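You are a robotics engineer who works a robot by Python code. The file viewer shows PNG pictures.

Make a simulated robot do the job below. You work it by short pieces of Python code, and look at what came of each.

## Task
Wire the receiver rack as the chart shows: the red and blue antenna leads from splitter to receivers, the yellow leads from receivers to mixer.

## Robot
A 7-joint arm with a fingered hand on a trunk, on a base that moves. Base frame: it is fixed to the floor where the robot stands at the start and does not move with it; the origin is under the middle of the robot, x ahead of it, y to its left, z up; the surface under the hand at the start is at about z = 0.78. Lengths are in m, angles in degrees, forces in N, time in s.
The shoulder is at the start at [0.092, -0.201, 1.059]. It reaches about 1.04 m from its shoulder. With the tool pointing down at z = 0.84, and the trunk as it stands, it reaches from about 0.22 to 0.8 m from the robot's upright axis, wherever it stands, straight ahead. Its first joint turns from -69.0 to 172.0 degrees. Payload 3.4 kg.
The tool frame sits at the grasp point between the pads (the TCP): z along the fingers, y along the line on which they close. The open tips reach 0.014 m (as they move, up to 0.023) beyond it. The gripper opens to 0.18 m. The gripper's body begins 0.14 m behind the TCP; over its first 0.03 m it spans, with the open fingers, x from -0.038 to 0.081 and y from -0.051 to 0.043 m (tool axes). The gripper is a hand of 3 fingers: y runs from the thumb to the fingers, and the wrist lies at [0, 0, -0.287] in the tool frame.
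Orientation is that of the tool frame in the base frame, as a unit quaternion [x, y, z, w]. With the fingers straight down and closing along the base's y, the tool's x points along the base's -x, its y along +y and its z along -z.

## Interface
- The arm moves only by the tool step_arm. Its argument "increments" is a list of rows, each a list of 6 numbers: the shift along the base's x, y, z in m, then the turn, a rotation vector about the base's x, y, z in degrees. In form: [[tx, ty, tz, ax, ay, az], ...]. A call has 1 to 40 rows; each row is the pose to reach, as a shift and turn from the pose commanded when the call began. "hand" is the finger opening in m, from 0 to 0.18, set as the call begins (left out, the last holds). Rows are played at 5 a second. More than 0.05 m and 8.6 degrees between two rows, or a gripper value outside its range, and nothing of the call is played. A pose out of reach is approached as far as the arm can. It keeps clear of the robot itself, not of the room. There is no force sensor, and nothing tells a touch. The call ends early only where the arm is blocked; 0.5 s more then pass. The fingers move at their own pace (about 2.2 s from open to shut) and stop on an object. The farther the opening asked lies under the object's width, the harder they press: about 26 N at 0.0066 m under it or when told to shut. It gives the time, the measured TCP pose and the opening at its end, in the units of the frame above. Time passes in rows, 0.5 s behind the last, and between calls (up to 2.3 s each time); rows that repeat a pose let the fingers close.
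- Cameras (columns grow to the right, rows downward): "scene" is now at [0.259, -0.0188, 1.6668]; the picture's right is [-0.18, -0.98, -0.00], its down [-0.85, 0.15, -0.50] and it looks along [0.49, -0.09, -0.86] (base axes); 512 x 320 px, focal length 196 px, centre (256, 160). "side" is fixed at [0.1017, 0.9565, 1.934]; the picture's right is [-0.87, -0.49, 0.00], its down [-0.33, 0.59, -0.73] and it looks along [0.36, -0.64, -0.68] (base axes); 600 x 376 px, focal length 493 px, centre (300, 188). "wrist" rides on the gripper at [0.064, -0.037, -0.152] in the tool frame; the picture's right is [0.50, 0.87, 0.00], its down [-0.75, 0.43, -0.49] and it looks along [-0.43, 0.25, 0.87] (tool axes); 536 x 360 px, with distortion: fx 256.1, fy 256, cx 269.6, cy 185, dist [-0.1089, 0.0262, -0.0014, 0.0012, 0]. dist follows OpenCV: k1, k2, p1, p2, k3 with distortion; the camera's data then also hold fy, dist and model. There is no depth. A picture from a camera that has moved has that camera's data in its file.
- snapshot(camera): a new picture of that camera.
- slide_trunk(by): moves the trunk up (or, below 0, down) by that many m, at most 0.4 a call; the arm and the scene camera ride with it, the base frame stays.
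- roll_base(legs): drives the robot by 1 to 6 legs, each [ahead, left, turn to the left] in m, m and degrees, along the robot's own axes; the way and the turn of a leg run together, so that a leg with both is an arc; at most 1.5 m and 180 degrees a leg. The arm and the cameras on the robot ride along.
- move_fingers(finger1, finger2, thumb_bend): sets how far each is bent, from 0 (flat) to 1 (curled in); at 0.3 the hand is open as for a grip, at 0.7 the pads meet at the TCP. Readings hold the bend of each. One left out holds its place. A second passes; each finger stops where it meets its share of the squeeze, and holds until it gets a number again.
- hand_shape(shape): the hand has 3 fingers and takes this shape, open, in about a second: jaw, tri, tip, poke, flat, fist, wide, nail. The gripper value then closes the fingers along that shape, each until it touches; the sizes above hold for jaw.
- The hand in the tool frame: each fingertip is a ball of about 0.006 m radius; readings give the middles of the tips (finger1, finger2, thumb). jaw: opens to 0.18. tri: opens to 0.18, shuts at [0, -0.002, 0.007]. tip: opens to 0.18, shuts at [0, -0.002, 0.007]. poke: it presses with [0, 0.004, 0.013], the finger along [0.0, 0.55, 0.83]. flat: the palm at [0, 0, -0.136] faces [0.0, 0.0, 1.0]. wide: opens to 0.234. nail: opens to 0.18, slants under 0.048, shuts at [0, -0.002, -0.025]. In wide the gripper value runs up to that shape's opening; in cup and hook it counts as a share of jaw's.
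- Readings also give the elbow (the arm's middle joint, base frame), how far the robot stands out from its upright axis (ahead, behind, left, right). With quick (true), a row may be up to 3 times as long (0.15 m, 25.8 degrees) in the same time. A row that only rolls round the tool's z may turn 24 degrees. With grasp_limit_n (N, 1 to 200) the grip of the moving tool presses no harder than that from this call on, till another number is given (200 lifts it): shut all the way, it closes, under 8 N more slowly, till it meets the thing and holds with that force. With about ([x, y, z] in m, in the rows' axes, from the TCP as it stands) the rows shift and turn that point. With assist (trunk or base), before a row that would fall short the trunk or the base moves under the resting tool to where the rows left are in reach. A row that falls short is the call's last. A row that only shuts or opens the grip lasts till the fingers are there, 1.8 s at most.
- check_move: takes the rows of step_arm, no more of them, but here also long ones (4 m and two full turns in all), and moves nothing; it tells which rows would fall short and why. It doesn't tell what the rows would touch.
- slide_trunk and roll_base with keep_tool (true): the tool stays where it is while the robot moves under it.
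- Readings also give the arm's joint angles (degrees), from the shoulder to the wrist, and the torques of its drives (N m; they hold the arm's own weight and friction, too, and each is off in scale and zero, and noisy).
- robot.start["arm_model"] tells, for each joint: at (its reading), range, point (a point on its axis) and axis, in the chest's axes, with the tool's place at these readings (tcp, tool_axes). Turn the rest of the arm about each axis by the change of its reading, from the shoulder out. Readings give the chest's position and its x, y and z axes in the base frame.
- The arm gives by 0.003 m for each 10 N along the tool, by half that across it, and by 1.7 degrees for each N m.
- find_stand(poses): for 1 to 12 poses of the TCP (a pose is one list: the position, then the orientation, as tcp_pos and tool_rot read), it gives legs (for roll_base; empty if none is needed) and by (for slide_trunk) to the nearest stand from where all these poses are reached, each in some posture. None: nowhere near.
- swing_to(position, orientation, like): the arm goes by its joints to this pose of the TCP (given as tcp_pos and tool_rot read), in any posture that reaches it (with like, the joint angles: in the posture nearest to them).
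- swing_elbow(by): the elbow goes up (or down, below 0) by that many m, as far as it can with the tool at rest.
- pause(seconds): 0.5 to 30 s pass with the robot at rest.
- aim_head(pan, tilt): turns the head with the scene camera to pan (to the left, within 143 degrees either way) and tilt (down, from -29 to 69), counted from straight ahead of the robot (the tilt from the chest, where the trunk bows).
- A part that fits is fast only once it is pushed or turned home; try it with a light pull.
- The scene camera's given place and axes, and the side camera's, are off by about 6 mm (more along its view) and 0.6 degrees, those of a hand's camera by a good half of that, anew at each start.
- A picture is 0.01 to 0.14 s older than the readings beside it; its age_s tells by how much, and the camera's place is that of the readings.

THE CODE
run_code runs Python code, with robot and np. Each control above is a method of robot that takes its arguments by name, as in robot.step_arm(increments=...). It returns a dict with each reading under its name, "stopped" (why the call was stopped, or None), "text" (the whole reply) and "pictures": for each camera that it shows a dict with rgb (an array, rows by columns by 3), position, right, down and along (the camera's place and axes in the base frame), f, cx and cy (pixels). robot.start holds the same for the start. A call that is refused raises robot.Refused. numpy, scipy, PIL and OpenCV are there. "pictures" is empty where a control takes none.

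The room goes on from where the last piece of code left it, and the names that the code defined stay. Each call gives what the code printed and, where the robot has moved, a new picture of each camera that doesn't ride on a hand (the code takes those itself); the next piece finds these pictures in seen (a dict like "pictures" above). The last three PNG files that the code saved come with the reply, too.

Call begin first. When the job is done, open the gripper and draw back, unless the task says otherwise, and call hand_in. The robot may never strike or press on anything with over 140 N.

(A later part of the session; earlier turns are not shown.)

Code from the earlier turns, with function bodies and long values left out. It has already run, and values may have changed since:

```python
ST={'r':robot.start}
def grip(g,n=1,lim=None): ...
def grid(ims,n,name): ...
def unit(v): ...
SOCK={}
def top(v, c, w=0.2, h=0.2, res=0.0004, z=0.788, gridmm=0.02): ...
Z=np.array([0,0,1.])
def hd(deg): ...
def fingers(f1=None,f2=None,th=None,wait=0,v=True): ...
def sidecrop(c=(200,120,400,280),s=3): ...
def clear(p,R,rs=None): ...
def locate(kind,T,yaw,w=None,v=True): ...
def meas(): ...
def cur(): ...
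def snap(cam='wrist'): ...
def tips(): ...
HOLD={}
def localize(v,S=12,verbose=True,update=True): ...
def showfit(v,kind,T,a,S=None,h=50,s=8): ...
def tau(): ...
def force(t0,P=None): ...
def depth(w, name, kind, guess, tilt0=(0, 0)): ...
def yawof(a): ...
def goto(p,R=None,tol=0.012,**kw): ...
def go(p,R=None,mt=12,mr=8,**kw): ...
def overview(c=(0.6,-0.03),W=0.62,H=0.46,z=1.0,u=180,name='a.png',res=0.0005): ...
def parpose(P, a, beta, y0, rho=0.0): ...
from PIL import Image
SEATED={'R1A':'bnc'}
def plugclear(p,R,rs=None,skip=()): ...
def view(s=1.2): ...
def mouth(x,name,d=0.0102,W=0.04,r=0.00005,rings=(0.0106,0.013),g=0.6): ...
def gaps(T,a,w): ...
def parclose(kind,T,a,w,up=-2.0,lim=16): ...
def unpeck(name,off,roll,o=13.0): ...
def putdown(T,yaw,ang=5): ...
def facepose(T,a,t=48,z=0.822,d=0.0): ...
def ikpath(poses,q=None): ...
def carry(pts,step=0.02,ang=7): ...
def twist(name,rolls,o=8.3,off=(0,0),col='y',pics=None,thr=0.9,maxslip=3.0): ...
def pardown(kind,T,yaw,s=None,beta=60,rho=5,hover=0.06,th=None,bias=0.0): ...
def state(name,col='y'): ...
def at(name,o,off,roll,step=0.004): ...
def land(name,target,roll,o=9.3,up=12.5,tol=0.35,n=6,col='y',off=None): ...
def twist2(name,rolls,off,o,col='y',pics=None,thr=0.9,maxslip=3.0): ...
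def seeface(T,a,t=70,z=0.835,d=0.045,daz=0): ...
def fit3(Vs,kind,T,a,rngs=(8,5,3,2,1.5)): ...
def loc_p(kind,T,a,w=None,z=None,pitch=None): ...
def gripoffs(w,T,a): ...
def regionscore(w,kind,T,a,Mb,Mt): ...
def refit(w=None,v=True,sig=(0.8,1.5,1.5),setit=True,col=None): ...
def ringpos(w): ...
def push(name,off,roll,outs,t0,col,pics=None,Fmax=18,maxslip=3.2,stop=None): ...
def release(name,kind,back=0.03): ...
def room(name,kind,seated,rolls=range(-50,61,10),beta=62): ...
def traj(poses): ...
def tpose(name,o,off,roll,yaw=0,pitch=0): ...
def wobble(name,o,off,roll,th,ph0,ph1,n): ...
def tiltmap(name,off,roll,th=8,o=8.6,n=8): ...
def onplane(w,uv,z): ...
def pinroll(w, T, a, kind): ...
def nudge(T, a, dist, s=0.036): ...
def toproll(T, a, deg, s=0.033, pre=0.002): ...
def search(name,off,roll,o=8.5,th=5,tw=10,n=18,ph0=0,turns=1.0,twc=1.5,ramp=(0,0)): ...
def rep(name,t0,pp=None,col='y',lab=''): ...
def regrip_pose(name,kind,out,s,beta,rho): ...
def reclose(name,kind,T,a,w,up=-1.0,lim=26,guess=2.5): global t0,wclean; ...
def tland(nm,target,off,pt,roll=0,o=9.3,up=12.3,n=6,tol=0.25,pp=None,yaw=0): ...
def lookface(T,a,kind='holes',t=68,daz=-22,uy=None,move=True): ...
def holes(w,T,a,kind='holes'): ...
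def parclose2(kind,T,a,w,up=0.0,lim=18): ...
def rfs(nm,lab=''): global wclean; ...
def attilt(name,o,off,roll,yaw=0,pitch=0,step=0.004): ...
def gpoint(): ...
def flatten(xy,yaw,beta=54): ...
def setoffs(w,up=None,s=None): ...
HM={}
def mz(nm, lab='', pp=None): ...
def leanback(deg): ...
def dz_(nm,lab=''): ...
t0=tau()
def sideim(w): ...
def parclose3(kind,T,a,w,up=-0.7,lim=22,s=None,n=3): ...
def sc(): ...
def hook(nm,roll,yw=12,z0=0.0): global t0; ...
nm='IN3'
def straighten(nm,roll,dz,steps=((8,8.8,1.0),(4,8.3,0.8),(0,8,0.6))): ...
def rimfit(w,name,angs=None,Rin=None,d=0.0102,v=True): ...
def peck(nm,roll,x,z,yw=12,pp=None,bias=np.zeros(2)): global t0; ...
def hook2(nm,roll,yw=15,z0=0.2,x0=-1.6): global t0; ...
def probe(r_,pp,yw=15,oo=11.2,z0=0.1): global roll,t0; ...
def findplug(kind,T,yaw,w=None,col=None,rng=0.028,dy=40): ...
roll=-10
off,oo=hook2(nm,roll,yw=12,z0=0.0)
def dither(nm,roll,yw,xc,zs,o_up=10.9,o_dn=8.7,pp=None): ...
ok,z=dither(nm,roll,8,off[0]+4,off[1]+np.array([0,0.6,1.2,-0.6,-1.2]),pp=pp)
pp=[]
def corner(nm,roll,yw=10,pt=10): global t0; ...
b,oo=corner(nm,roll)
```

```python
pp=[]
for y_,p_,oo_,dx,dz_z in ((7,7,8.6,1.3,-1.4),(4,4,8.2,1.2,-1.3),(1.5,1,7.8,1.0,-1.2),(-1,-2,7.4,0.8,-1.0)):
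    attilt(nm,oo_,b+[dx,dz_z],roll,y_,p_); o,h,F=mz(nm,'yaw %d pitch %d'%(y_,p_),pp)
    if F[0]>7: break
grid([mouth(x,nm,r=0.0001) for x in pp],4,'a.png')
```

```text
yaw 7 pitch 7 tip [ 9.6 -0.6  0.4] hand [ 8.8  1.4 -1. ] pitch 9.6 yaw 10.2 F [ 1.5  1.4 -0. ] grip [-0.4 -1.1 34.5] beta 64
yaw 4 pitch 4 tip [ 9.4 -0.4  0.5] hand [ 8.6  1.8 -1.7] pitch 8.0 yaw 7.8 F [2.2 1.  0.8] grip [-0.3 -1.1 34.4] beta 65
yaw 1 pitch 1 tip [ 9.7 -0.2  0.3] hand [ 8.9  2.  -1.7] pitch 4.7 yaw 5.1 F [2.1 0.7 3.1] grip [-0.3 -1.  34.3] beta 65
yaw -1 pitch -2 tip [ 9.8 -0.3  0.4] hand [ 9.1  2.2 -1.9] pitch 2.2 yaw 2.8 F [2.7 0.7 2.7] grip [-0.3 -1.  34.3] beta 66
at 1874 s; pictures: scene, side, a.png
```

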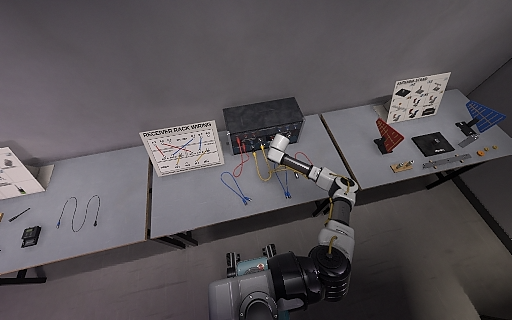

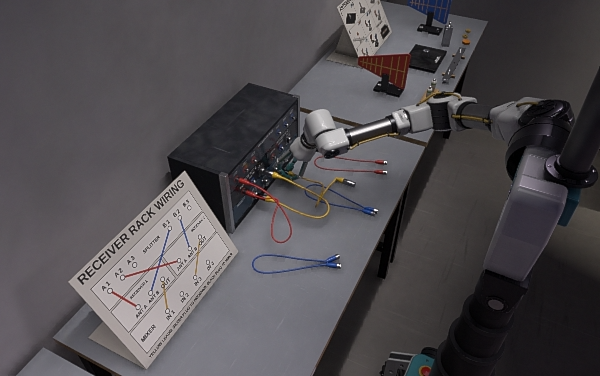

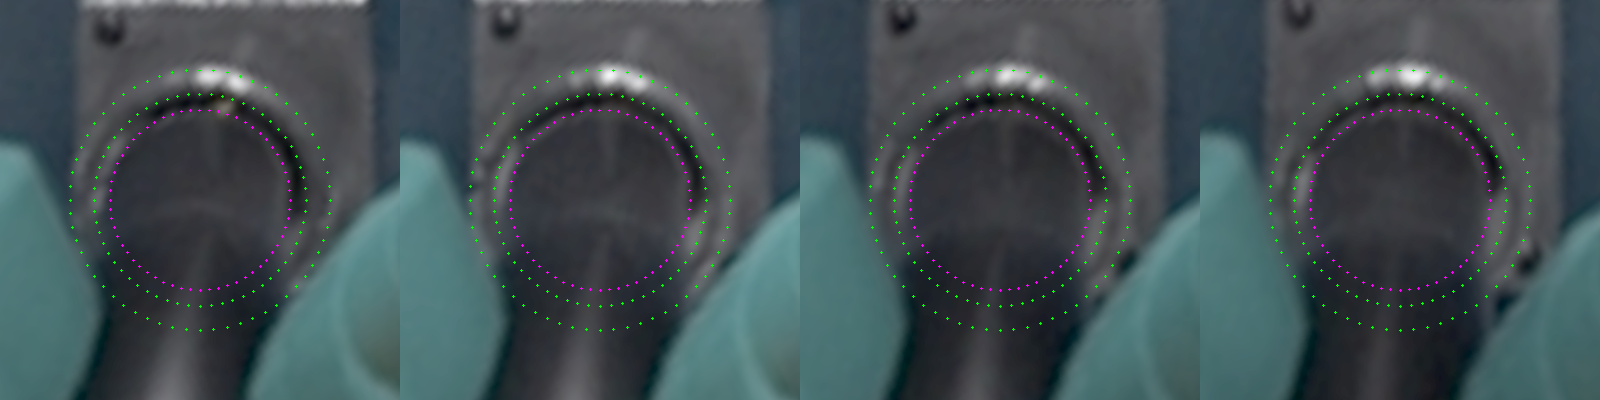

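```python
pp=[]
for r_ in (-10,-14,-18,-6,-2,2):
    attilt(nm,8.0,b+[1.0,-1.0],r_,4,4); o,h,F=mz(nm,'roll %d'%r_,pp); roll=r_
    if h[0]<8.3 and o[0]<8.9: break
grid([mouth(x,nm,r=0.00015) for x in pp],6,'a.png')
```

```text
roll -10 tip [ 9.2 -0.3  0.3] hand [ 8.2  1.7 -1.3] pitch 7.2 yaw 7.2 F [2.1 0.3 2.2] grip [-0.3 -1.1 34.3] beta 65
roll -14 tip [ 9.3 -0.1  0.2] hand [ 8.5  2.1 -1.2] pitch 6.8 yaw 7.8 F [1.3 0.5 2.3] grip [-0.3 -1.  34.4] beta 64
roll -18 tip [7.9 0.  0.4] hand [ 7.3  2.2 -0.9] pitch 6.5 yaw 7.4 F [-0.4  0.8  1.7] grip [-0.6 -1.1 34.4] beta 64
at 1876 s; pictures: scene, side, a.png
```

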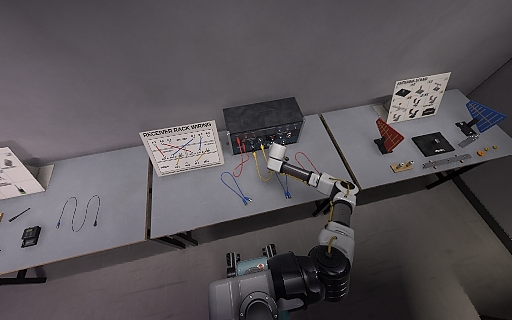

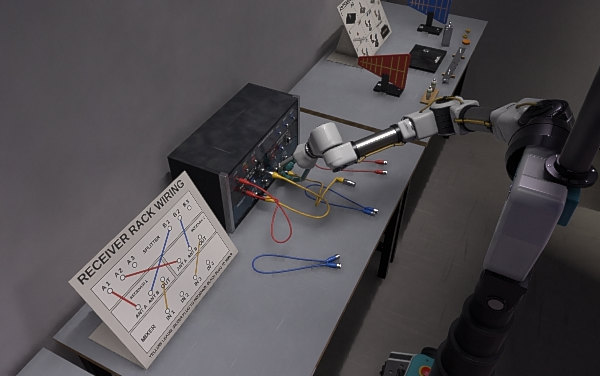

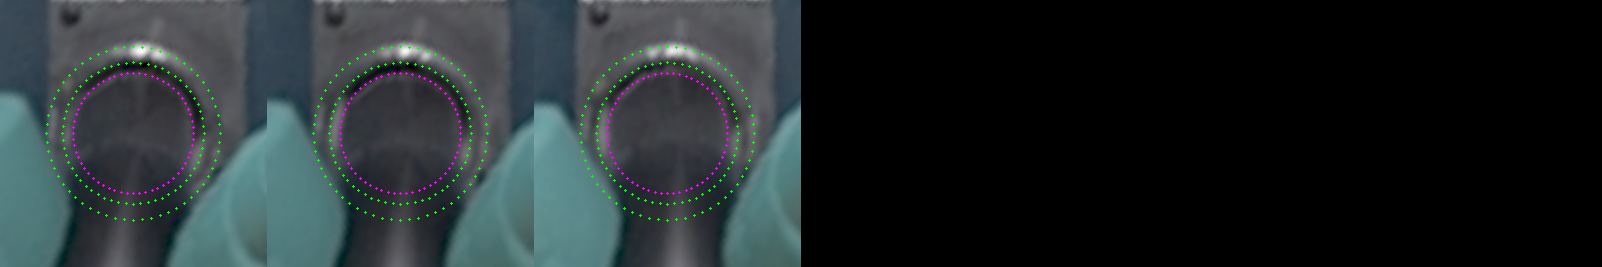

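```python
pp=[]
for y_,p_,oo_,dx,dzz in ((1.5,1.5,6.3,0.8,-0.6),(-1,-1,4.6,0.6,-0.4),(-1.5,-1.5,3.0,0.5,-0.3),(-1.5,-1.5,1.2,0.5,-0.2)):
    attilt(nm,oo_,b+[dx,dzz],roll,y_,p_); out,h,F=dz_(nm,'o %.1f'%oo_)
    if F[0]>7: break
print(clear(*meas()),plugclear(*meas()),tips())
Image.fromarray(view(1.4)).save('a.png')
```

```text
o 6.3 depth-fit out 6.8 yaw 4.1 pitch 1.5 e 0.26 | hand [ 5.5  1.8 -0.4] F [-1.6 -0.1  2.8]
o 4.6 depth-fit out 5.1 yaw 1.3 pitch -1.6 e 0.25 | hand [ 3.9  1.4 -0.3] F [-2.4 -1.5  4.2]
o 3.0 depth-fit out 4.5 yaw 0.7 pitch -2.1 e 0.24 | hand [3.4 1.3 0.1] F [-0.5 -1.5  4.2]
o 1.2 depth-fit out 3.4 yaw 0.5 pitch -2.3 e 0.26 | hand [ 1.9  1.3 -0.1] F [-0.1 -1.2  4.1]
{'table': (np.float64(31.5), 1), 'rack': (np.float64(16.3), 13), 'chart': np.float64(286.8)} {'R1A': (np.float64(130.7), 17), 'A1': (np.float64(143.0), 33), 'IN1': (np.float64(92.6), 5), 'R1O': (np.float64(21.2), 17)} [[4.7, 1.2, 7.6], [-2.4, 3.2, 6.8], [0.7, -23.4, 5.6]]
at 1880 s; pictures: scene, side, a.png
```

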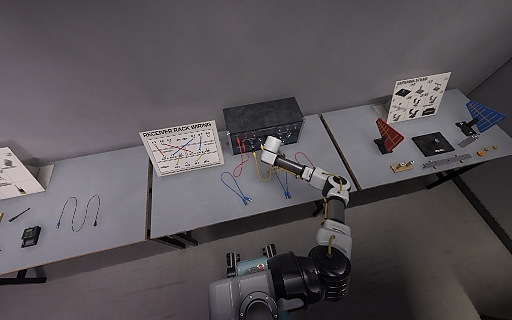

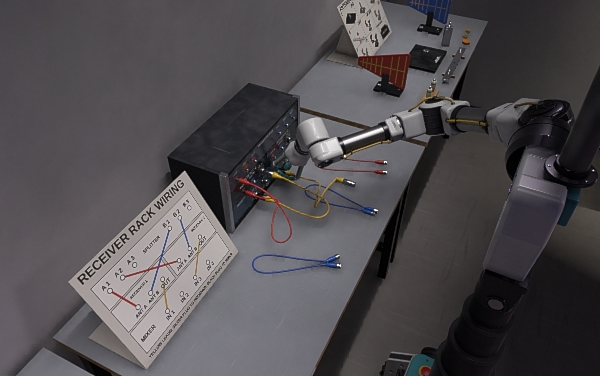

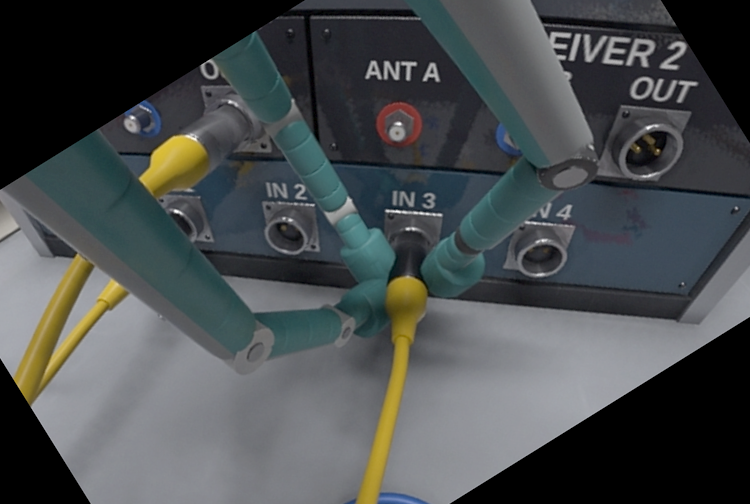

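```python
def home(nm,roll,off,yw=-1.5,pt=0.5,Fmax=14,pull=(0.5,3,5)):
    for oo in (-0.5,-2.5,-4.5,-6.5,-8):
        attilt(nm,oo,(off[0],off[1]-0.12*oo),roll,yw,pt); out,h,F=dz_(nm,'o %.1f'%oo)
        if F[0]>Fmax or h[0]-oo>6.5: break
    h0=h[0]+1
    for d in pull:
        attilt(nm,h0+d,off,roll,yw,pt); out,h,F=dz_(nm,'o %.1f'%(h0+d))
        if out>4.8: break
    return h0
h0=home(nm,roll,b+[0.5,-0.3])
```

```text
o -0.5 depth-fit out 2.4 yaw 0.5 pitch -0.1 e 0.27 | hand [ 0.3  1.3 -0.2] F [ 0.6 -1.9  5.1]
o -2.5 depth-fit out 2.7 yaw 0.4 pitch 0.2 e 0.29 | hand [-0.   1.4 -0.5] F [ 4.7 -1.7  4.1]
o -4.5 depth-fit out 2.2 yaw 0.6 pitch 0.8 e 0.24 | hand [-0.3  1.4 -0.5] F [ 6.8 -1.2  4.6]
o -6.5 depth-fit out 2.2 yaw 0.6 pitch 0.5 e 0.31 | hand [-1.   1.7 -0.5] F [11.6 -0.4  4. ]
o -8.0 depth-fit out 1.9 yaw -0.7 pitch 0.8 e 0.26 | hand [-1.5  1.8 -0.6] F [14.2 -0.5  4.1]
o -0.0 depth-fit out 2.5 yaw -1.0 pitch 0.1 e 0.25 | hand [ 0.1  1.5 -0.4] F [ 1.1 -1.6  4.1]
o 2.5 depth-fit out 2.1 yaw 0.4 pitch 0.9 e 0.24 | hand [ 0.8  1.3 -0.3] F [-4.1 -2.2  4.7]
o 4.5 depth-fit out 2.3 yaw 0.3 pitch 0.7 e 0.27 | hand [ 1.3  1.3 -0.3] F [-7.6 -2.   4.4]
at 1884 s; pictures: scene, side
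```

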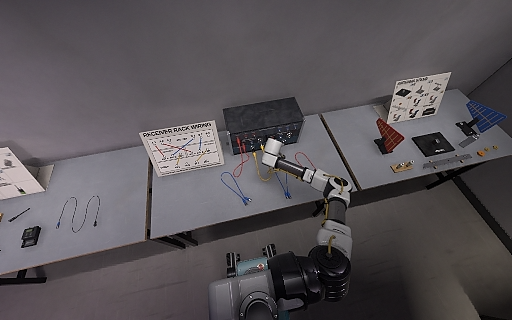

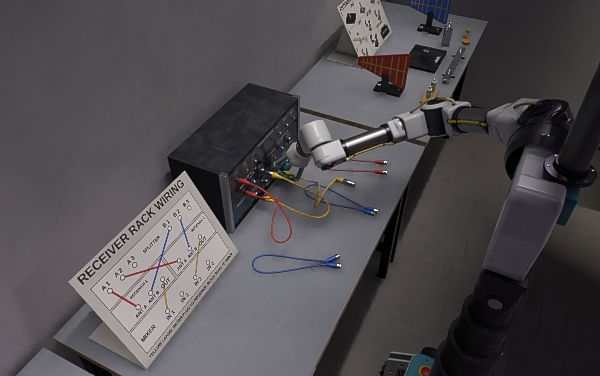

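```python
attilt(nm,-3,b+[0.7,0],roll,-1.5,0.5); attilt(nm,0.6,b+[1.0,-0.5],roll,-1.5,0.5); dz_(nm)
w=release(nm,'xlr',back=0.03); print(SEATED)
p,R=cur(); goto(p+np.array([-0.05,-0.03,0.05]),R,step=0.015,v=False)
w=overview((0.58,-0.18),0.6,0.46,z=1.02)
Image.fromarray(sidecrop((240,120,410,250),6)).save('b.png')
```

```text
depth-fit out 2.1 yaw 0.4 pitch 0.9 e 0.28 | hand [ 0.5  1.5 -0.4] F [-2.  -1.1  4.2]
bend [0.68, 0.68, 0.54] tips mm [[8.5, 4.5, 6.7], [-9.8, 5.7, 7.6], [0.4, -42.1, 7.8]] gap 0.0335 
IN3 depth-fit out 0.4 yaw -0.2 pitch 2.5 e 0.25
{'R1A': 'bnc', 'A1': 'bnc', 'IN1': 'xlr', 'R1O': 'xlr', 'IN3': 'xlr'}
at 1895 s; pictures: scene, side, a.png, b.png
```

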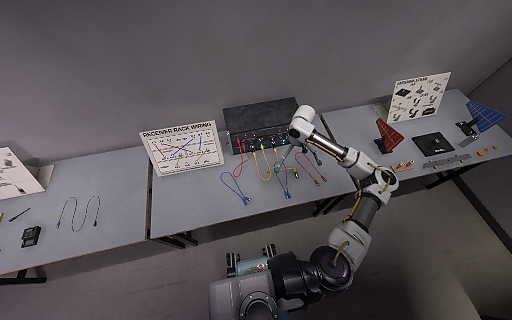

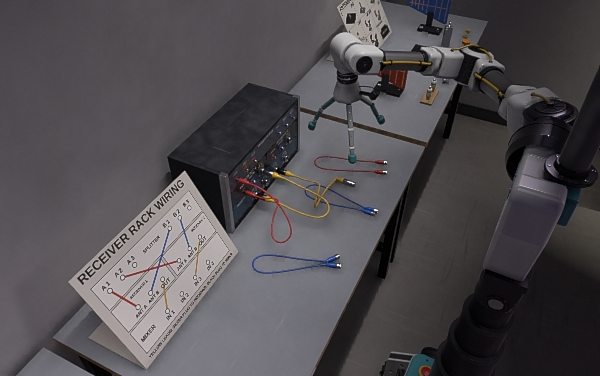

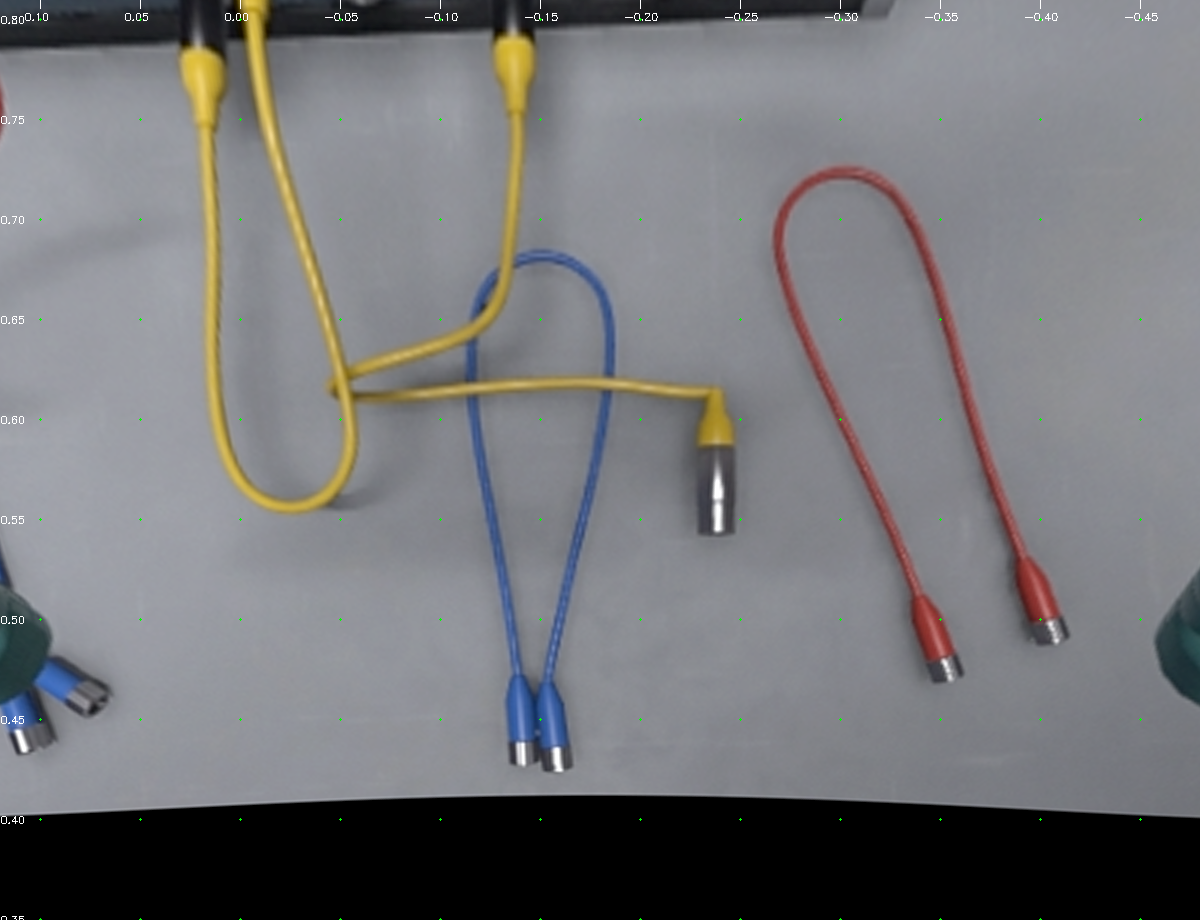

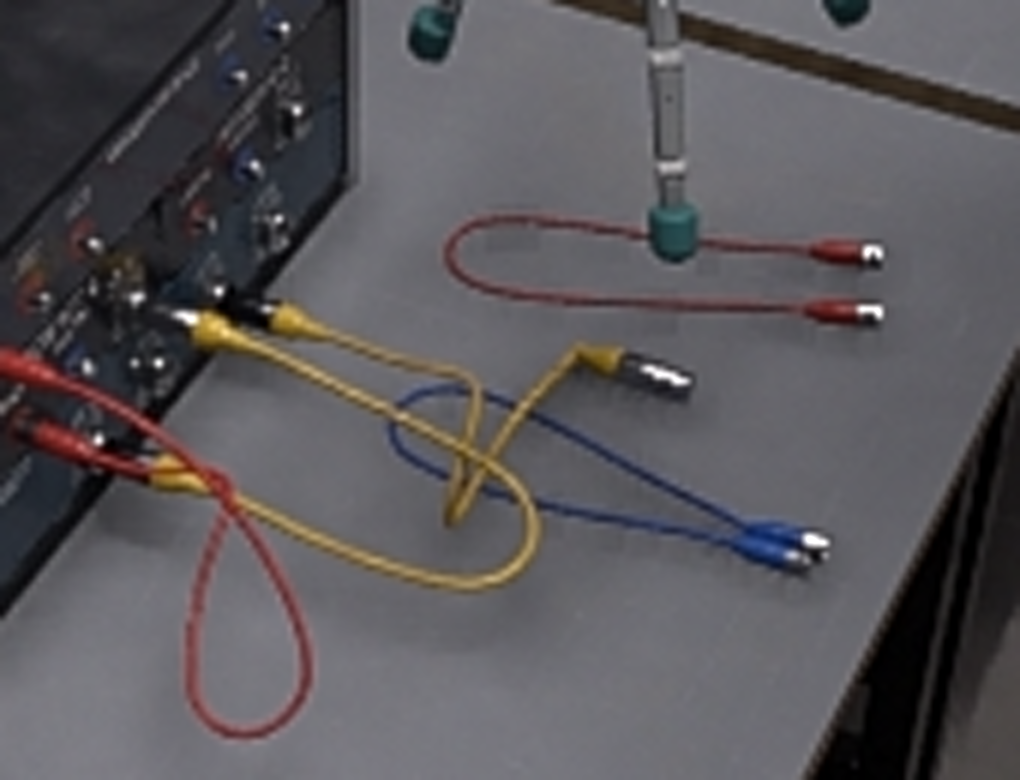

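```python
grip(0.1,3); Ts=np.array([0.544,-0.238,0.7895]); a=hd(180)
p,R=seeface(Ts,a,t=65,daz=0); go(p+Z*0.07,R,v=False); w=localize(snap()); go(p,R,v=False,step=0.015); w=localize(snap())
T,a,r,im=lookface(Ts,a,'holes',move=False); Image.fromarray(im).save('a.png')
print(depth(w,'IN3','xlr',2.5)[2])
room('R2O','xlr',['R1A','A1','IN1','R1O','IN3'],beta=62)
```

```text
labels 17 dp [0.3 0.6 0.1] dr [ 0.01 -0.06  0.12] rms 0.06
labels 11 dp [ 0.1 -0.  -0.1] dr [0.01 0.08 0.05] rms 0.05
tip [ 0.5436 -0.2369  0.7895] yaw -179.5 e 0.26 roll 129 (score 41.8, off -0.4 -0.4)
depth-fit out -10.2 yaw -6.6 pitch 3.8 e 0.32
R2O after ['R1A', 'A1', 'IN1', 'R1O', 'IN3'] -50:59 -40:71 -30:76 -20:78 -10:80 0:82 10:84 20:87 30:90 40:89 50:85 60:81
at 1900 s; pictures: scene, side, a.png
```

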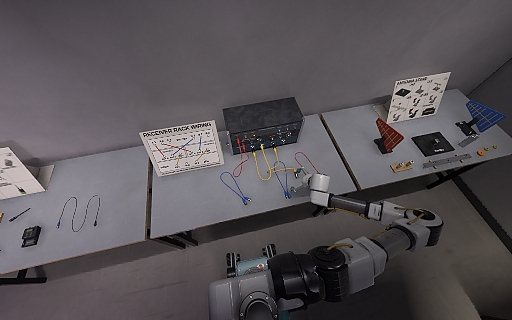

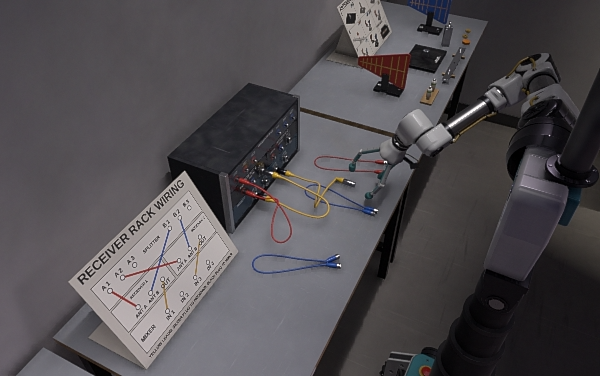

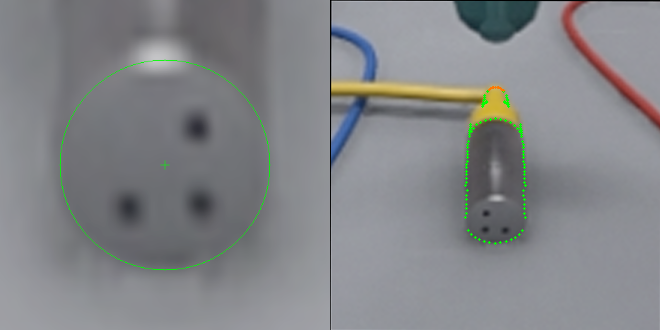

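```python
grip(0.08,2); ims=[]
for i in range(3):
    d=-np.clip((r-5)*0.85,-55,55); toproll(T,a,d,pre=0.003); lf=unit(np.cross(Z,a))
    T,a,r,im=lookface(T-lf*np.radians(d)*0.0095,a,t=65,daz=0); ims.append(im)
    if abs(r-5)<15: break
grid(ims,2,'a.png')
```

```text
finger 0 {'table': (np.float64(15.3), 22), 'rack': (np.float64(152.1), 13), 'chart': np.float64(450.4)}
[-0.9  0.1  0.9]
[-0.6  0.8  0.4]
tip [ 0.5463 -0.2298  0.7895] yaw 179.8 e 0.26 roll 93 (score -0.7, off 14.2 -3.6)
finger 0 {'table': (np.float64(15.4), 1), 'rack': (np.float64(148.9), 13), 'chart': np.float64(443.2)}
[-0.   0.1  0.4]
[-1.8 -0.3  2. ]
tip [ 0.548  -0.2298  0.7895] yaw -174.3 e 0.30 roll 12 (score -0.5, off 10.6 2.2)
at 1923 s; pictures: scene, side, a.png
```

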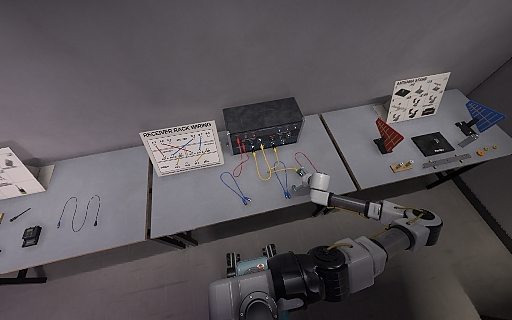

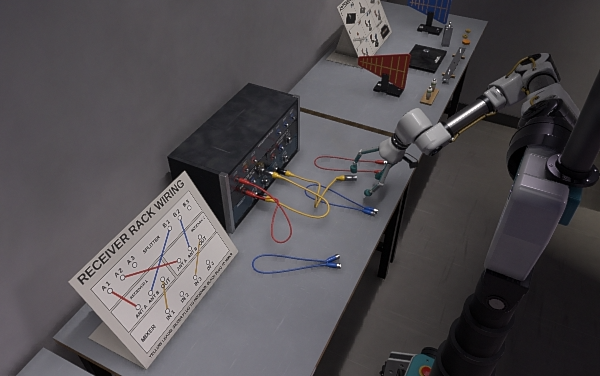

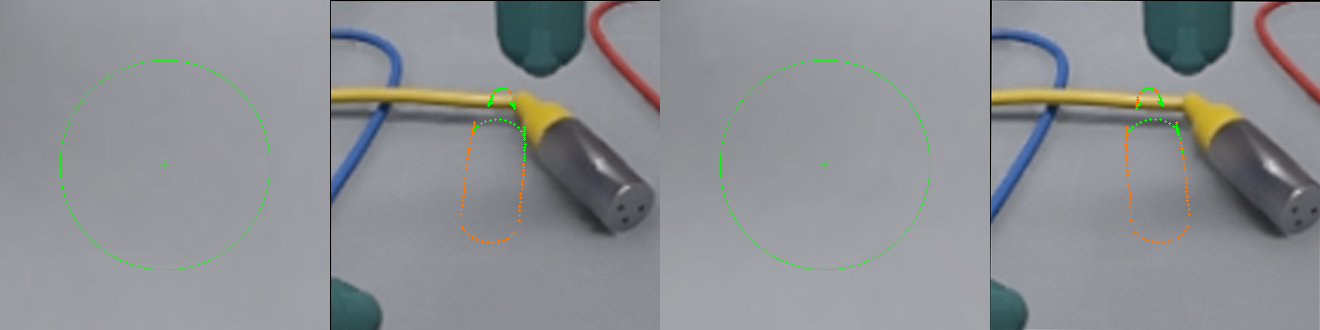

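```python
w=localize(snap()); Image.fromarray(top(w,(0.57,-0.25),0.16,0.16,0.00025,z=0.789,gridmm=0.01)).save('b.png')
T,a,w=locate('xlr',[0.551,-0.272],-156,w)
T,a,r,im=lookface(T,a,move=False); Image.fromarray(im).save('a.png'); print(tips())
```

```text
labels 10 dp [ 0.   0.5 -0. ] dr [0.18 0.03 0.21] rms 0.06
xlr tip [ 0.5526 -0.2731  0.7895] yaw -150.5 e 0.19
tip [ 0.5526 -0.2731  0.7895] yaw -150.4 e 0.18 roll 156 (score 25.5, off -0.4 -0.2)
[[40.0, 22.0, 6.8], [-41.4, 22.5, 7.2], [0.1, -46.4, 6.7]]
at 1923 s; pictures: b.png, a.png
```

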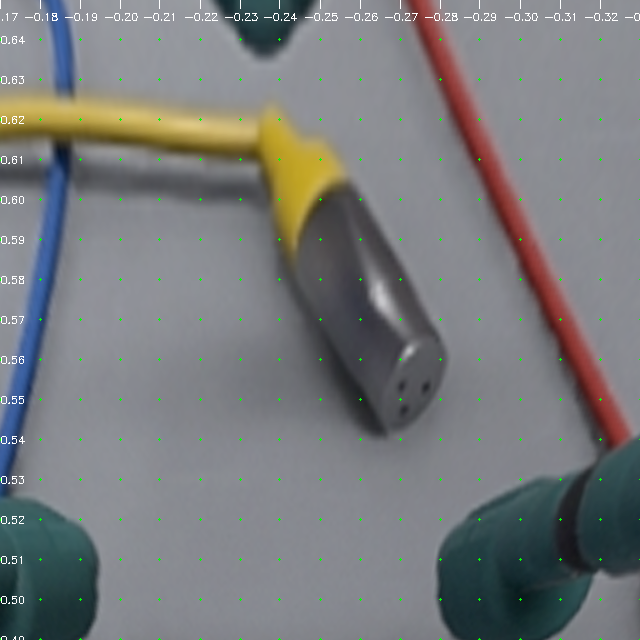

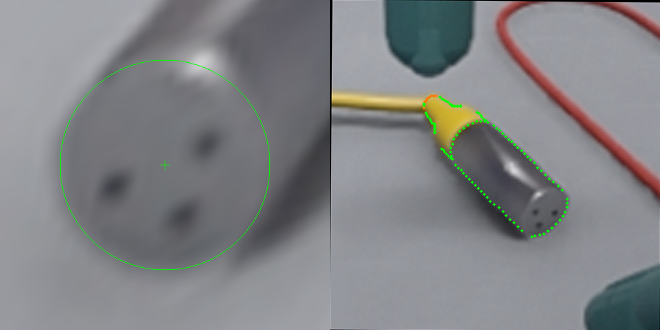

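```python
def toproll(T,a,deg,s=0.033,pre=0.003,i=2):
    p,R=cur(); rt=unit(np.cross(a,Z)); tw=R.apply(np.array(ST['r']['fingertips']))
    dph=np.radians(deg)/1.63; P0=T-a*s
    pos=lambda t: P0+rt*(0.0095*np.radians(deg)*t+0.0155*np.sin(dph*(t-0.35)))+Z*(0.0155*np.cos(dph*(t-0.35))-pre)-tw[i]
    print('finger',i,clear(pos(0),R),'heights',((tw[:,2]-tw[i,2])*1000).round(0)); go(pos(0)+Z*0.02,R,step=0.012,v=False); goto(pos(0)+Z*0.007,R,step=0.005,v=False); t0=tau(); goto(pos(0),R,step=0.002,v=False,gain=0); print(force(t0).round(1))
    traj([(pos(t),R) for t in np.linspace(0,1,11)[1:]]); print(force(t0).round(1))
    goto(pos(1)+Z*0.02,R,step=0.004,v=False)
T,a,r,im=lookface(T,a,t=68,daz=-25); ims=[im]
toproll(T,a,-50); lf=unit(np.cross(Z,a))
T,a,r,im=lookface(T+lf*0.011,a,t=68,daz=-25); ims.append(im); grid(ims,2,'a.png')
```

```text
tip [ 0.5525 -0.2725  0.7895] yaw -149.4 e 0.19 roll 156 (score 34.2, off 0.0 -0.4)
finger 2 {'table': (np.float64(15.5), 22), 'rack': (np.float64(147.8), 13), 'chart': np.float64(399.3)} heights [-0. 26.  0.]
[ 1.4 -0.4 -6.2]
[-1.6 -0.4 -8.5]
tip [ 0.558  -0.2828  0.7895] yaw -148.7 e 0.23 roll 111 (score 38.0, off -0.2 -0.4)
at 1936 s; pictures: scene, side, a.png
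```

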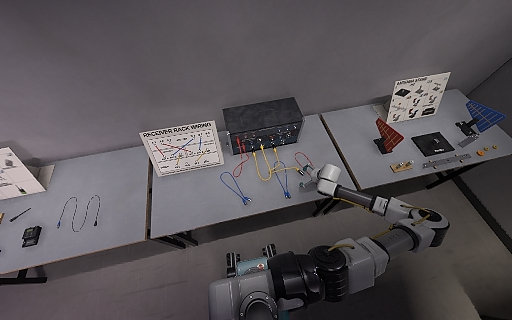

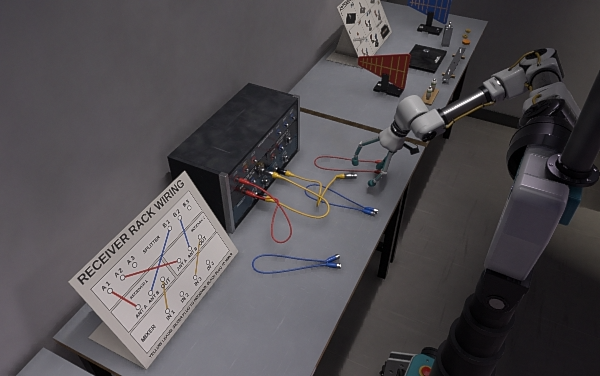

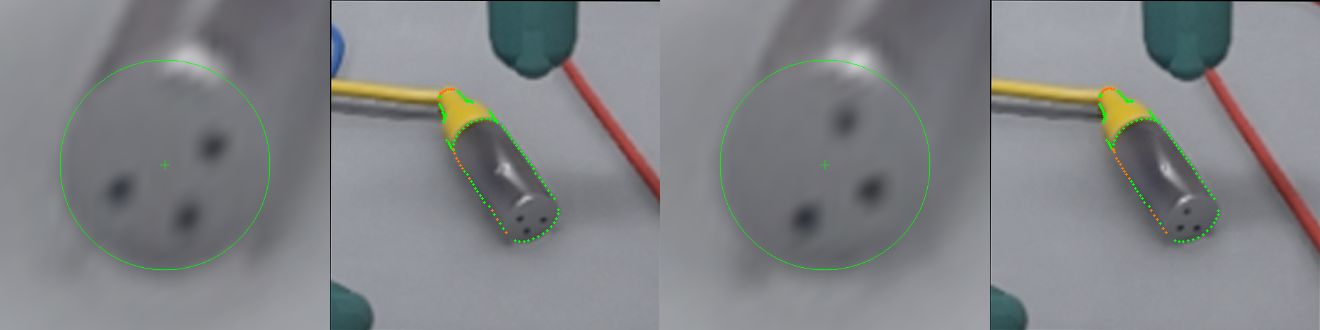

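```python
ims=[]
for i in range(2):
    d=-np.clip((r-5)*1.0,-55,55); toproll(T,a,d,pre=0.0025); lf=unit(np.cross(Z,a))
    T,a,r,im=lookface(T-lf*np.radians(d)*0.012,a,t=68,daz=-25); ims.append(im)
    if abs(r-5)<15: break
grid(ims,2,'a.png'); w=snap(); Image.fromarray(top(w,(0.58,-0.28),0.18,0.18,0.0003,z=0.785,gridmm=0.02)).save('b.png')
```

```text
finger 2 {'table': (np.float64(17.3), 22), 'rack': (np.float64(144.0), 13), 'chart': np.float64(406.9)} heights [ 1. 27.  0.]
[-0.  -0.9 -2.7]
[-1.6 -0.1  1.9]
tip [ 0.5573 -0.2867  0.7895] yaw -148.7 e 0.09 roll 69 (score 39.3, off 0.0 0.0)
finger 2 {'table': (np.float64(16.2), 22), 'rack': (np.float64(145.3), 13), 'chart': np.float64(410.7)} heights [ 0. 26.  0.]
[ 0.8 -0.7 -3.8]
[-2.  -0.8 -5.9]
tip [ 0.5649 -0.2923  0.7895] yaw -148.6 e 0.21 roll 30 (score 39.6, off -0.2 -0.4)
at 1959 s; pictures: scene, side, a.png, b.png
```

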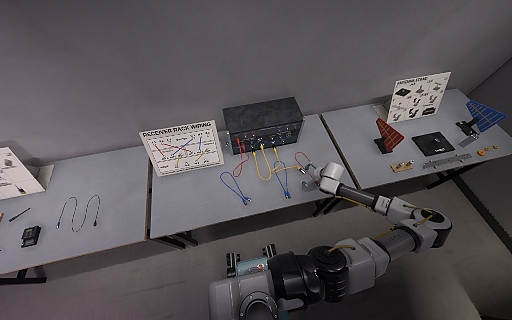

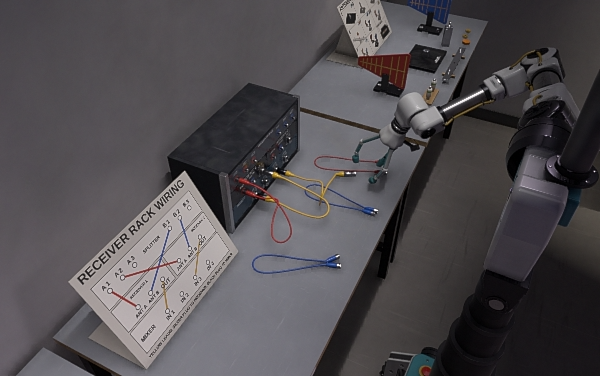

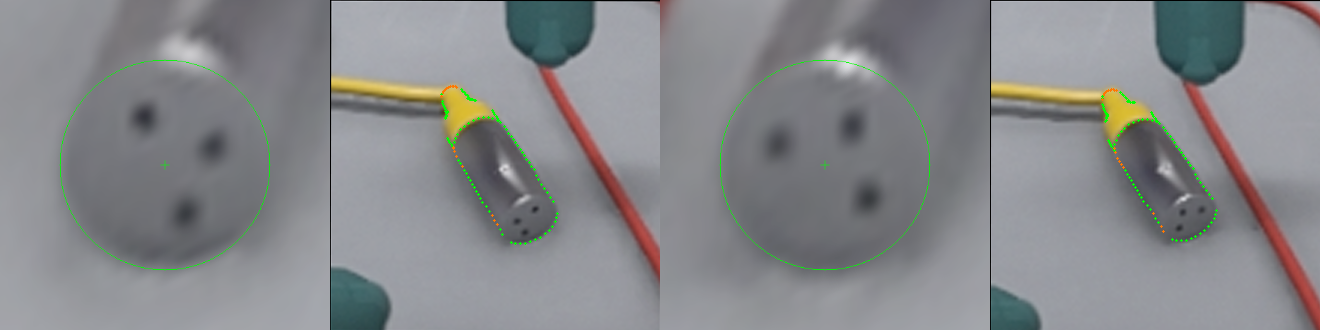

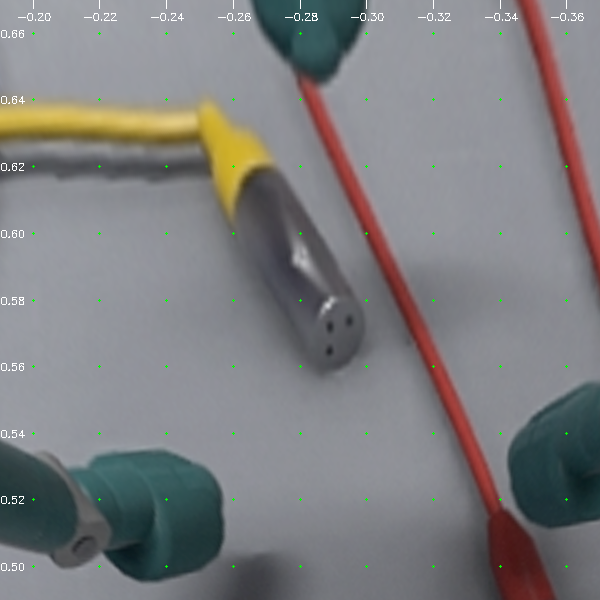

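```python
Ts,as_=T.copy(),a.copy(); fingers(0.705,0.705,0.58,wait=0.5)
nm='R2O'; HOLD.update(T=np.array([-29,-12.3,25.2])/1000,a=unit(np.array([-0.867,-0.03,0.495])))
for r_ in (-20,-30,-45):
    ps=[tpose(nm,25,(0,0),r_,10,10),tpose(nm,11,(0,0),r_,10,10),tpose(nm,0,(0,0),r_,0,0)]
    print(r_,ikpath(ps)[1:],[clear(*x)['rack'] for x in ps])
ps=[parpose(np.array([0.593,-0.275,z]),hd(y),b_,0.014,5) for y,z,b_ in ((-45,0.88,65),(-90,0.88,65),(-149,0.85,62),(-149,0.79,62))]
print(ikpath(ps),clear(*ps[-1]))
```

```text
bend [0.7, 0.7, 0.57] tips mm [[6.0, 2.7, 6.2], [-6.0, 2.9, 7.2], [0.0, -36.1, 7.1]] gap 0.0249 
-20 [([58.0, 57.0, -80.0, 96.0, 30.0, -50.0, -46.0], np.float64(0.0)), ([65.0, 48.0, -81.0, 89.0, 41.0, -67.0, -47.0], np.float64(0.0))] [(np.float64(44.3), 13), (np.float64(30.3), 13), (np.float64(13.8), 13)]
-30 [([57.0, 53.0, -83.0, 96.0, 19.0, -58.0, -42.0], np.float64(0.0)), ([64.0, 44.0, -83.0, 88.0, 32.0, -73.0, -46.0], np.float64(0.0))] [(np.float64(43.8), 13), (np.float64(29.8), 13), (np.float64(13.8), 13)]
-45 [([57.0, 48.0, -89.0, 93.0, 6.0, -70.0, -39.0], np.float64(0.0)), ([63.0, 38.0, -87.0, 84.0, 21.0, -82.0, -46.0], np.float64(0.0))] [(np.float64(42.7), 13), (np.float64(28.7), 13), (np.float64(13.8), 13)]
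[([55.0, 64.0, -75.0, 116.0, 43.0, -80.0, 12.0], np.float64(0.0)), ([57.0, 49.0, -71.0, 101.0, 48.0, -103.0, 47.0], np.float64(0.0)), ([62.0, 33.0, -66.0, 63.0, 58.0, -113.0, 85.0], np.float64(0.0004)), ([59.0, 29.0, -68.0, 55.0, 56.0, -106.0, 83.0], np.float64(0.0))] {'table': (np.float64(-0.7), 1), 'rack': (np.float64(34.1), 36), 'chart': np.float64(353.3)}
at 1960 s; pictures: scene, side
```

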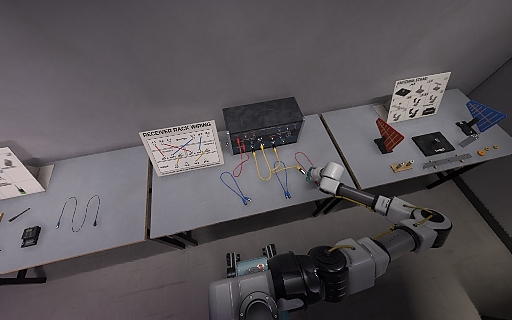

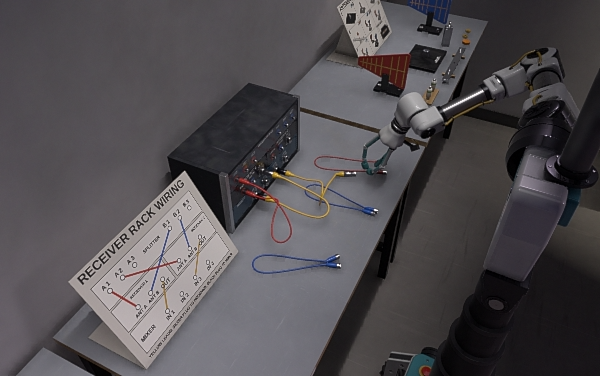

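```python
p,R=cur(); goto(p+Z*0.04,R,step=0.015,v=False)
for y,z,b_ in ((-45,0.88,65),(-100,0.88,65)):
    go(*parpose(np.array([0.59,-0.275,z]),hd(y),b_,0.014,5),v=False)
    if y==-45: localize(snap())
T,a,w=pardown('xlr',Ts,yawof(as_),s=0.035,beta=62,hover=0.06,th=0.58,bias=-0.002)
Image.fromarray(showfit(w,'xlr',T,a,None,80,4)).save('a.png'); print(ST['r']['joint angles'])
```

```text
labels 5 dp [ 0.4 -0.   0.1] dr [-0.01 -0.05 -0.15] rms 0.03
bend [0.7, 0.7, 0.57] tips mm [[6.0, 2.7, 6.2], [-6.0, 2.9, 7.2], [0.0, -36.1, 7.1]] gap 0.0248 
xlr tip [ 0.5644 -0.2935  0.7895] yaw -148.6 e 0.26
xlr tip [ 0.5636 -0.2942  0.7895] yaw -148.8 e 0.28
touch at dz 0.0 F -1.6 [False False  True] [[6.0, 2.7, 6.2], [-6.0, 2.9, 7.2], [0.2, -34.5, 7.2]]
xlr tip [ 0.5634 -0.2946  0.7895] yaw -148.5 e 0.31
tips rel. plug (s,right,up): [[41.0, -15.8, 0.8], [29.9, -15.5, 5.5], [35.9, 22.7, -1.0]]
[63.2, 32.3, -77.6, 58.4, 64.3, -103.2, 86.3]
at 1977 s; pictures: scene, side, a.png
```

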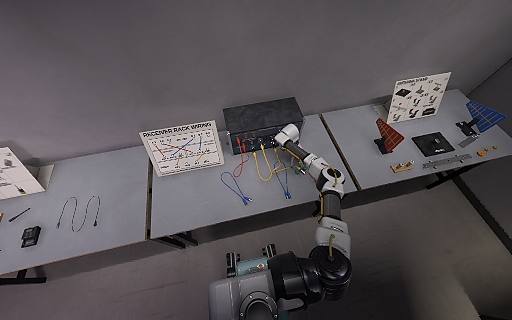

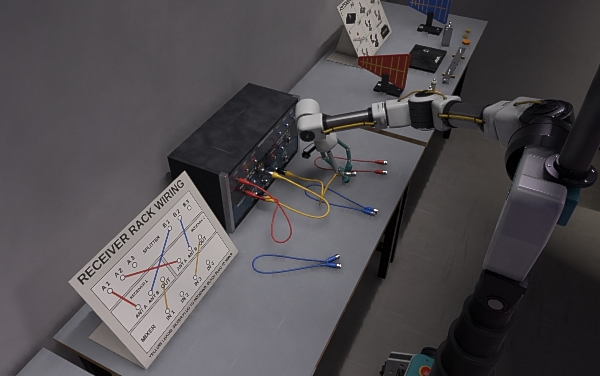

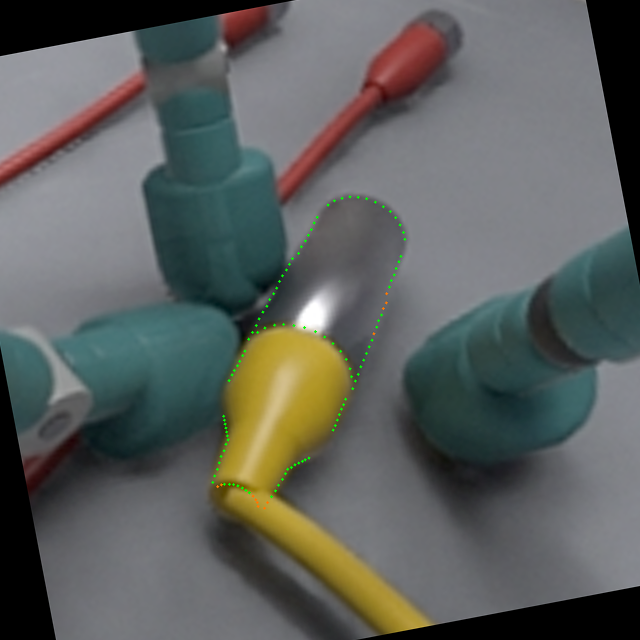

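```python
T,a,w=parclose3('xlr',T,a,w,up=-0.9,lim=22,s=35); ims=[]
carry([((0.625,-0.27,0.84),-135),((0.635,-0.29,0.855),-90)]); ims.append(sc())
carry([((0.66,-0.29,0.875),-45)]); ims.append(sc())
carry([((0.69,-0.255,0.885),5)]); ims.append(sc()); w=localize(snap()); T,a,w=refit(w,sig=(0.5,0.3,0.5))
grid(ims,3,'a.png'); Image.fromarray(showfit(w,'xlr',T,a,SOCK[nm],80,4)).save('b.png')
```

```text
tips rel. plug (s,right,up): [[41.0, -15.8, 0.8], [29.9, -15.5, 5.5], [35.9, 22.7, -1.0]]
shift right 1.9 up -0.2 fwd 0.7
tips rel. plug (s,right,up): [[38.5, -14.3, 0.6], [27.4, -13.9, 5.4], [33.8, 24.3, -1.2]]
shift right 0.4 up -0.0 fwd -1.6
tips rel. plug (s,right,up): [[39.1, -14.2, 0.6], [27.9, -13.7, 4.9], [34.2, 24.4, -1.2]]
[[3.6, 0.8, 7.3], [-3.7, 2.4, 8.5], [-0.8, -22.8, 6.4]]
xlr tip [ 0.5651 -0.293   0.7895] yaw -149.7 e 0.25
moved right -0.8
tips rel. plug (s,right,up): [[36.9, -11.3, 0.6], [29.9, -12.8, 3.1], [33.1, 12.4, 1.4]]
hold table [-29.  -11.1  24.2] [-0.883 -0.015  0.468] offs [-0.1 -1.6 33.3]
refit lat -0.2 up -1.6 s 33.1 dyaw -0.2 dpitch -0.2 | edge-vs-region 2.2 [-28.9 -10.9  24.2] [-0.882 -0.012  0.471]
labels 10 dp [ 0.9  1.3 -0.4] dr [ 0.01  0.08 -0.1 ] rms 0.04
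refit lat -0.1 up -1.8 s 33.1 dyaw 1.2 dpitch 1.3 | edge-vs-region 1.6 [-29.5 -11.6  23.5] [-0.893 -0.031  0.449]
at 1989 s; pictures: scene, side, a.png, b.png
```

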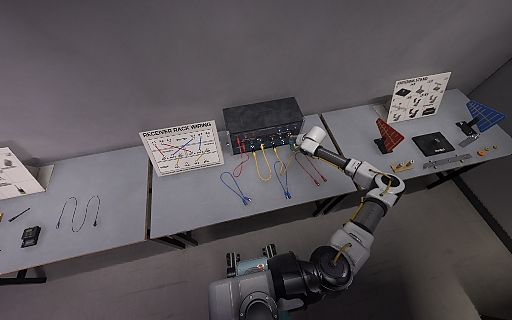

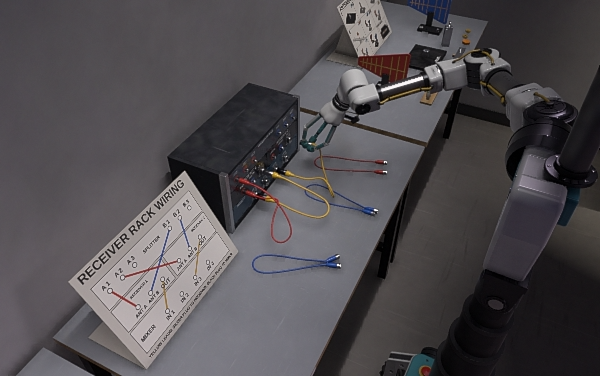

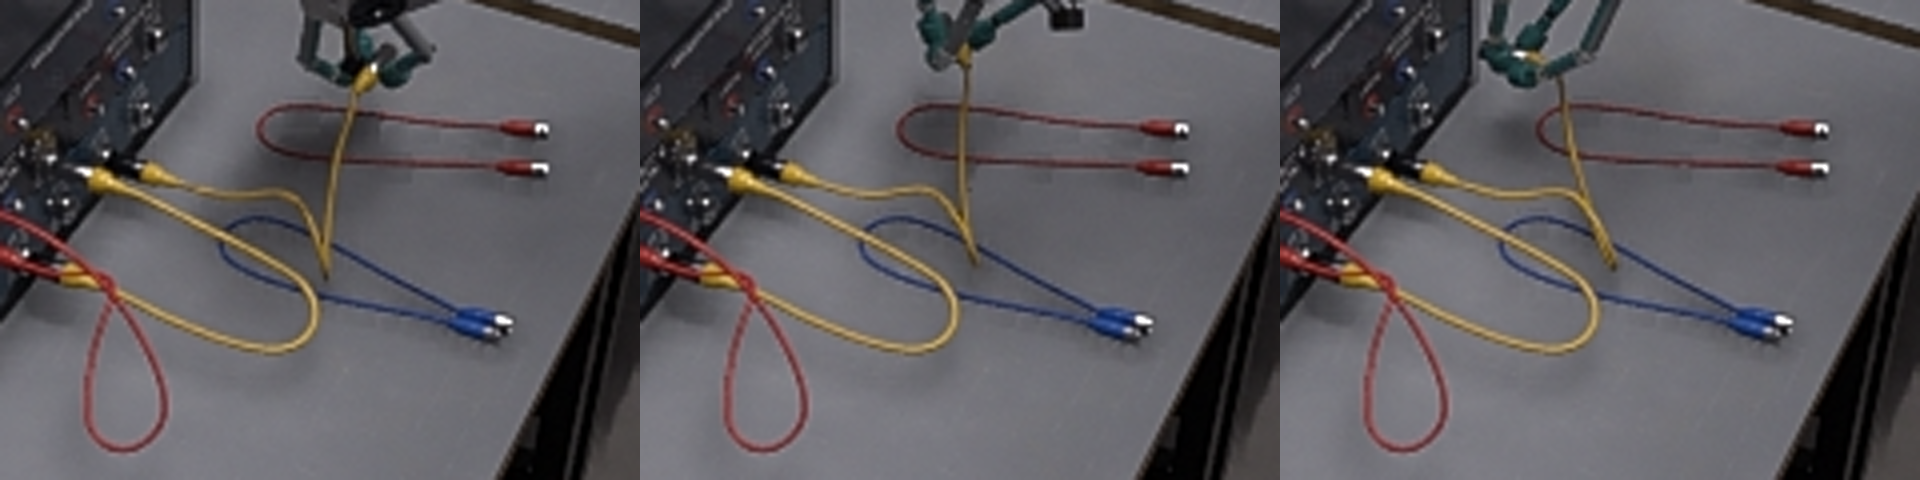

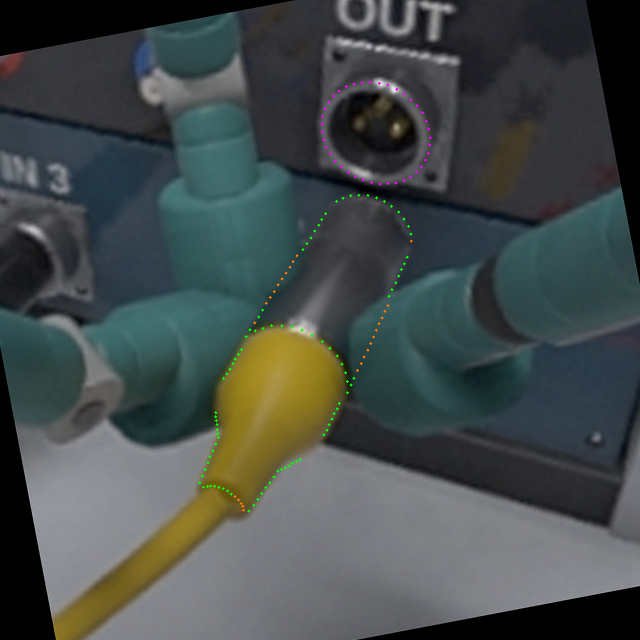

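```python
roll=-35
attilt(nm,24,(-1.2,1.5),roll,10,10,step=0.008); w=localize(snap()); T,a,w=refit(w,sig=(0.5,0.2,0.4))
b,oo=corner(nm,roll); print(b,oo,ST['r']['joint angles'])
```

```text
labels 10 dp [ 0.5 -0.4  0.3] dr [ 0.    0.02 -0.06] rms 0.03
refit lat -0.0 up -1.9 s 33.4 dyaw 0.0 dpitch -2.2 | edge-vs-region 0.4 [-28.7 -11.7  24.6] [-0.875 -0.035  0.482]
refit lat -0.0 up -1.9 s 33.4 dyaw 0.1 dpitch 0.5 | edge-vs-region 0.4 [-28.9 -11.8  24.4] [-0.88  -0.036  0.474]
free tip [13.2 -1.4  1.3] hand [13.3 -1.7  1.7] pitch 9.7 yaw 9.4 F [0. 0. 0.] grip [-0.  -2.  33.5] beta 61
in 10.7 tip [11.2 -1.1  1.3] hand [11.2 -1.1  1.3] pitch 10.6 yaw 9.9 F [ 2.6  0.1 -1.1] grip [-0.1 -2.  33.5] beta 62
in 10.3 tip [10.4 -1.   0.8] hand [10.5 -1.1  1.3] pitch 9.7 yaw 9.5 F [ 2.  -0.1 -0.7] grip [-0.2 -2.  33.4] beta 61
down tip [10.2 -1.   1. ] hand [10.1 -1.1 -0.5] pitch 12.9 yaw 9.7 F [ 1.  -0.5 -1.5] grip [ 0.  -2.  33.6] beta 64
right tip [11.2 -0.8  0.8] hand [10.6  1.7 -1.8] pitch 14.8 yaw 14.0 F [ 2.1  1.7 -1.1] grip [-0.6 -2.3 34.6] beta 68
feed tip [10.5 -0.8  0.7] hand [ 9.7  2.  -2. ] pitch 15.1 yaw 14.9 F [ 3.5  1.7 -0.7] grip [-0.3 -2.1 34.4] beta 68
[ 0.0315 -0.2265] 8.827400958537691 [68.4, 52.7, -100.2, 96.6, 17.4, -60.3, -33.5]
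at 1997 s; pictures: scene, side, a.png
```

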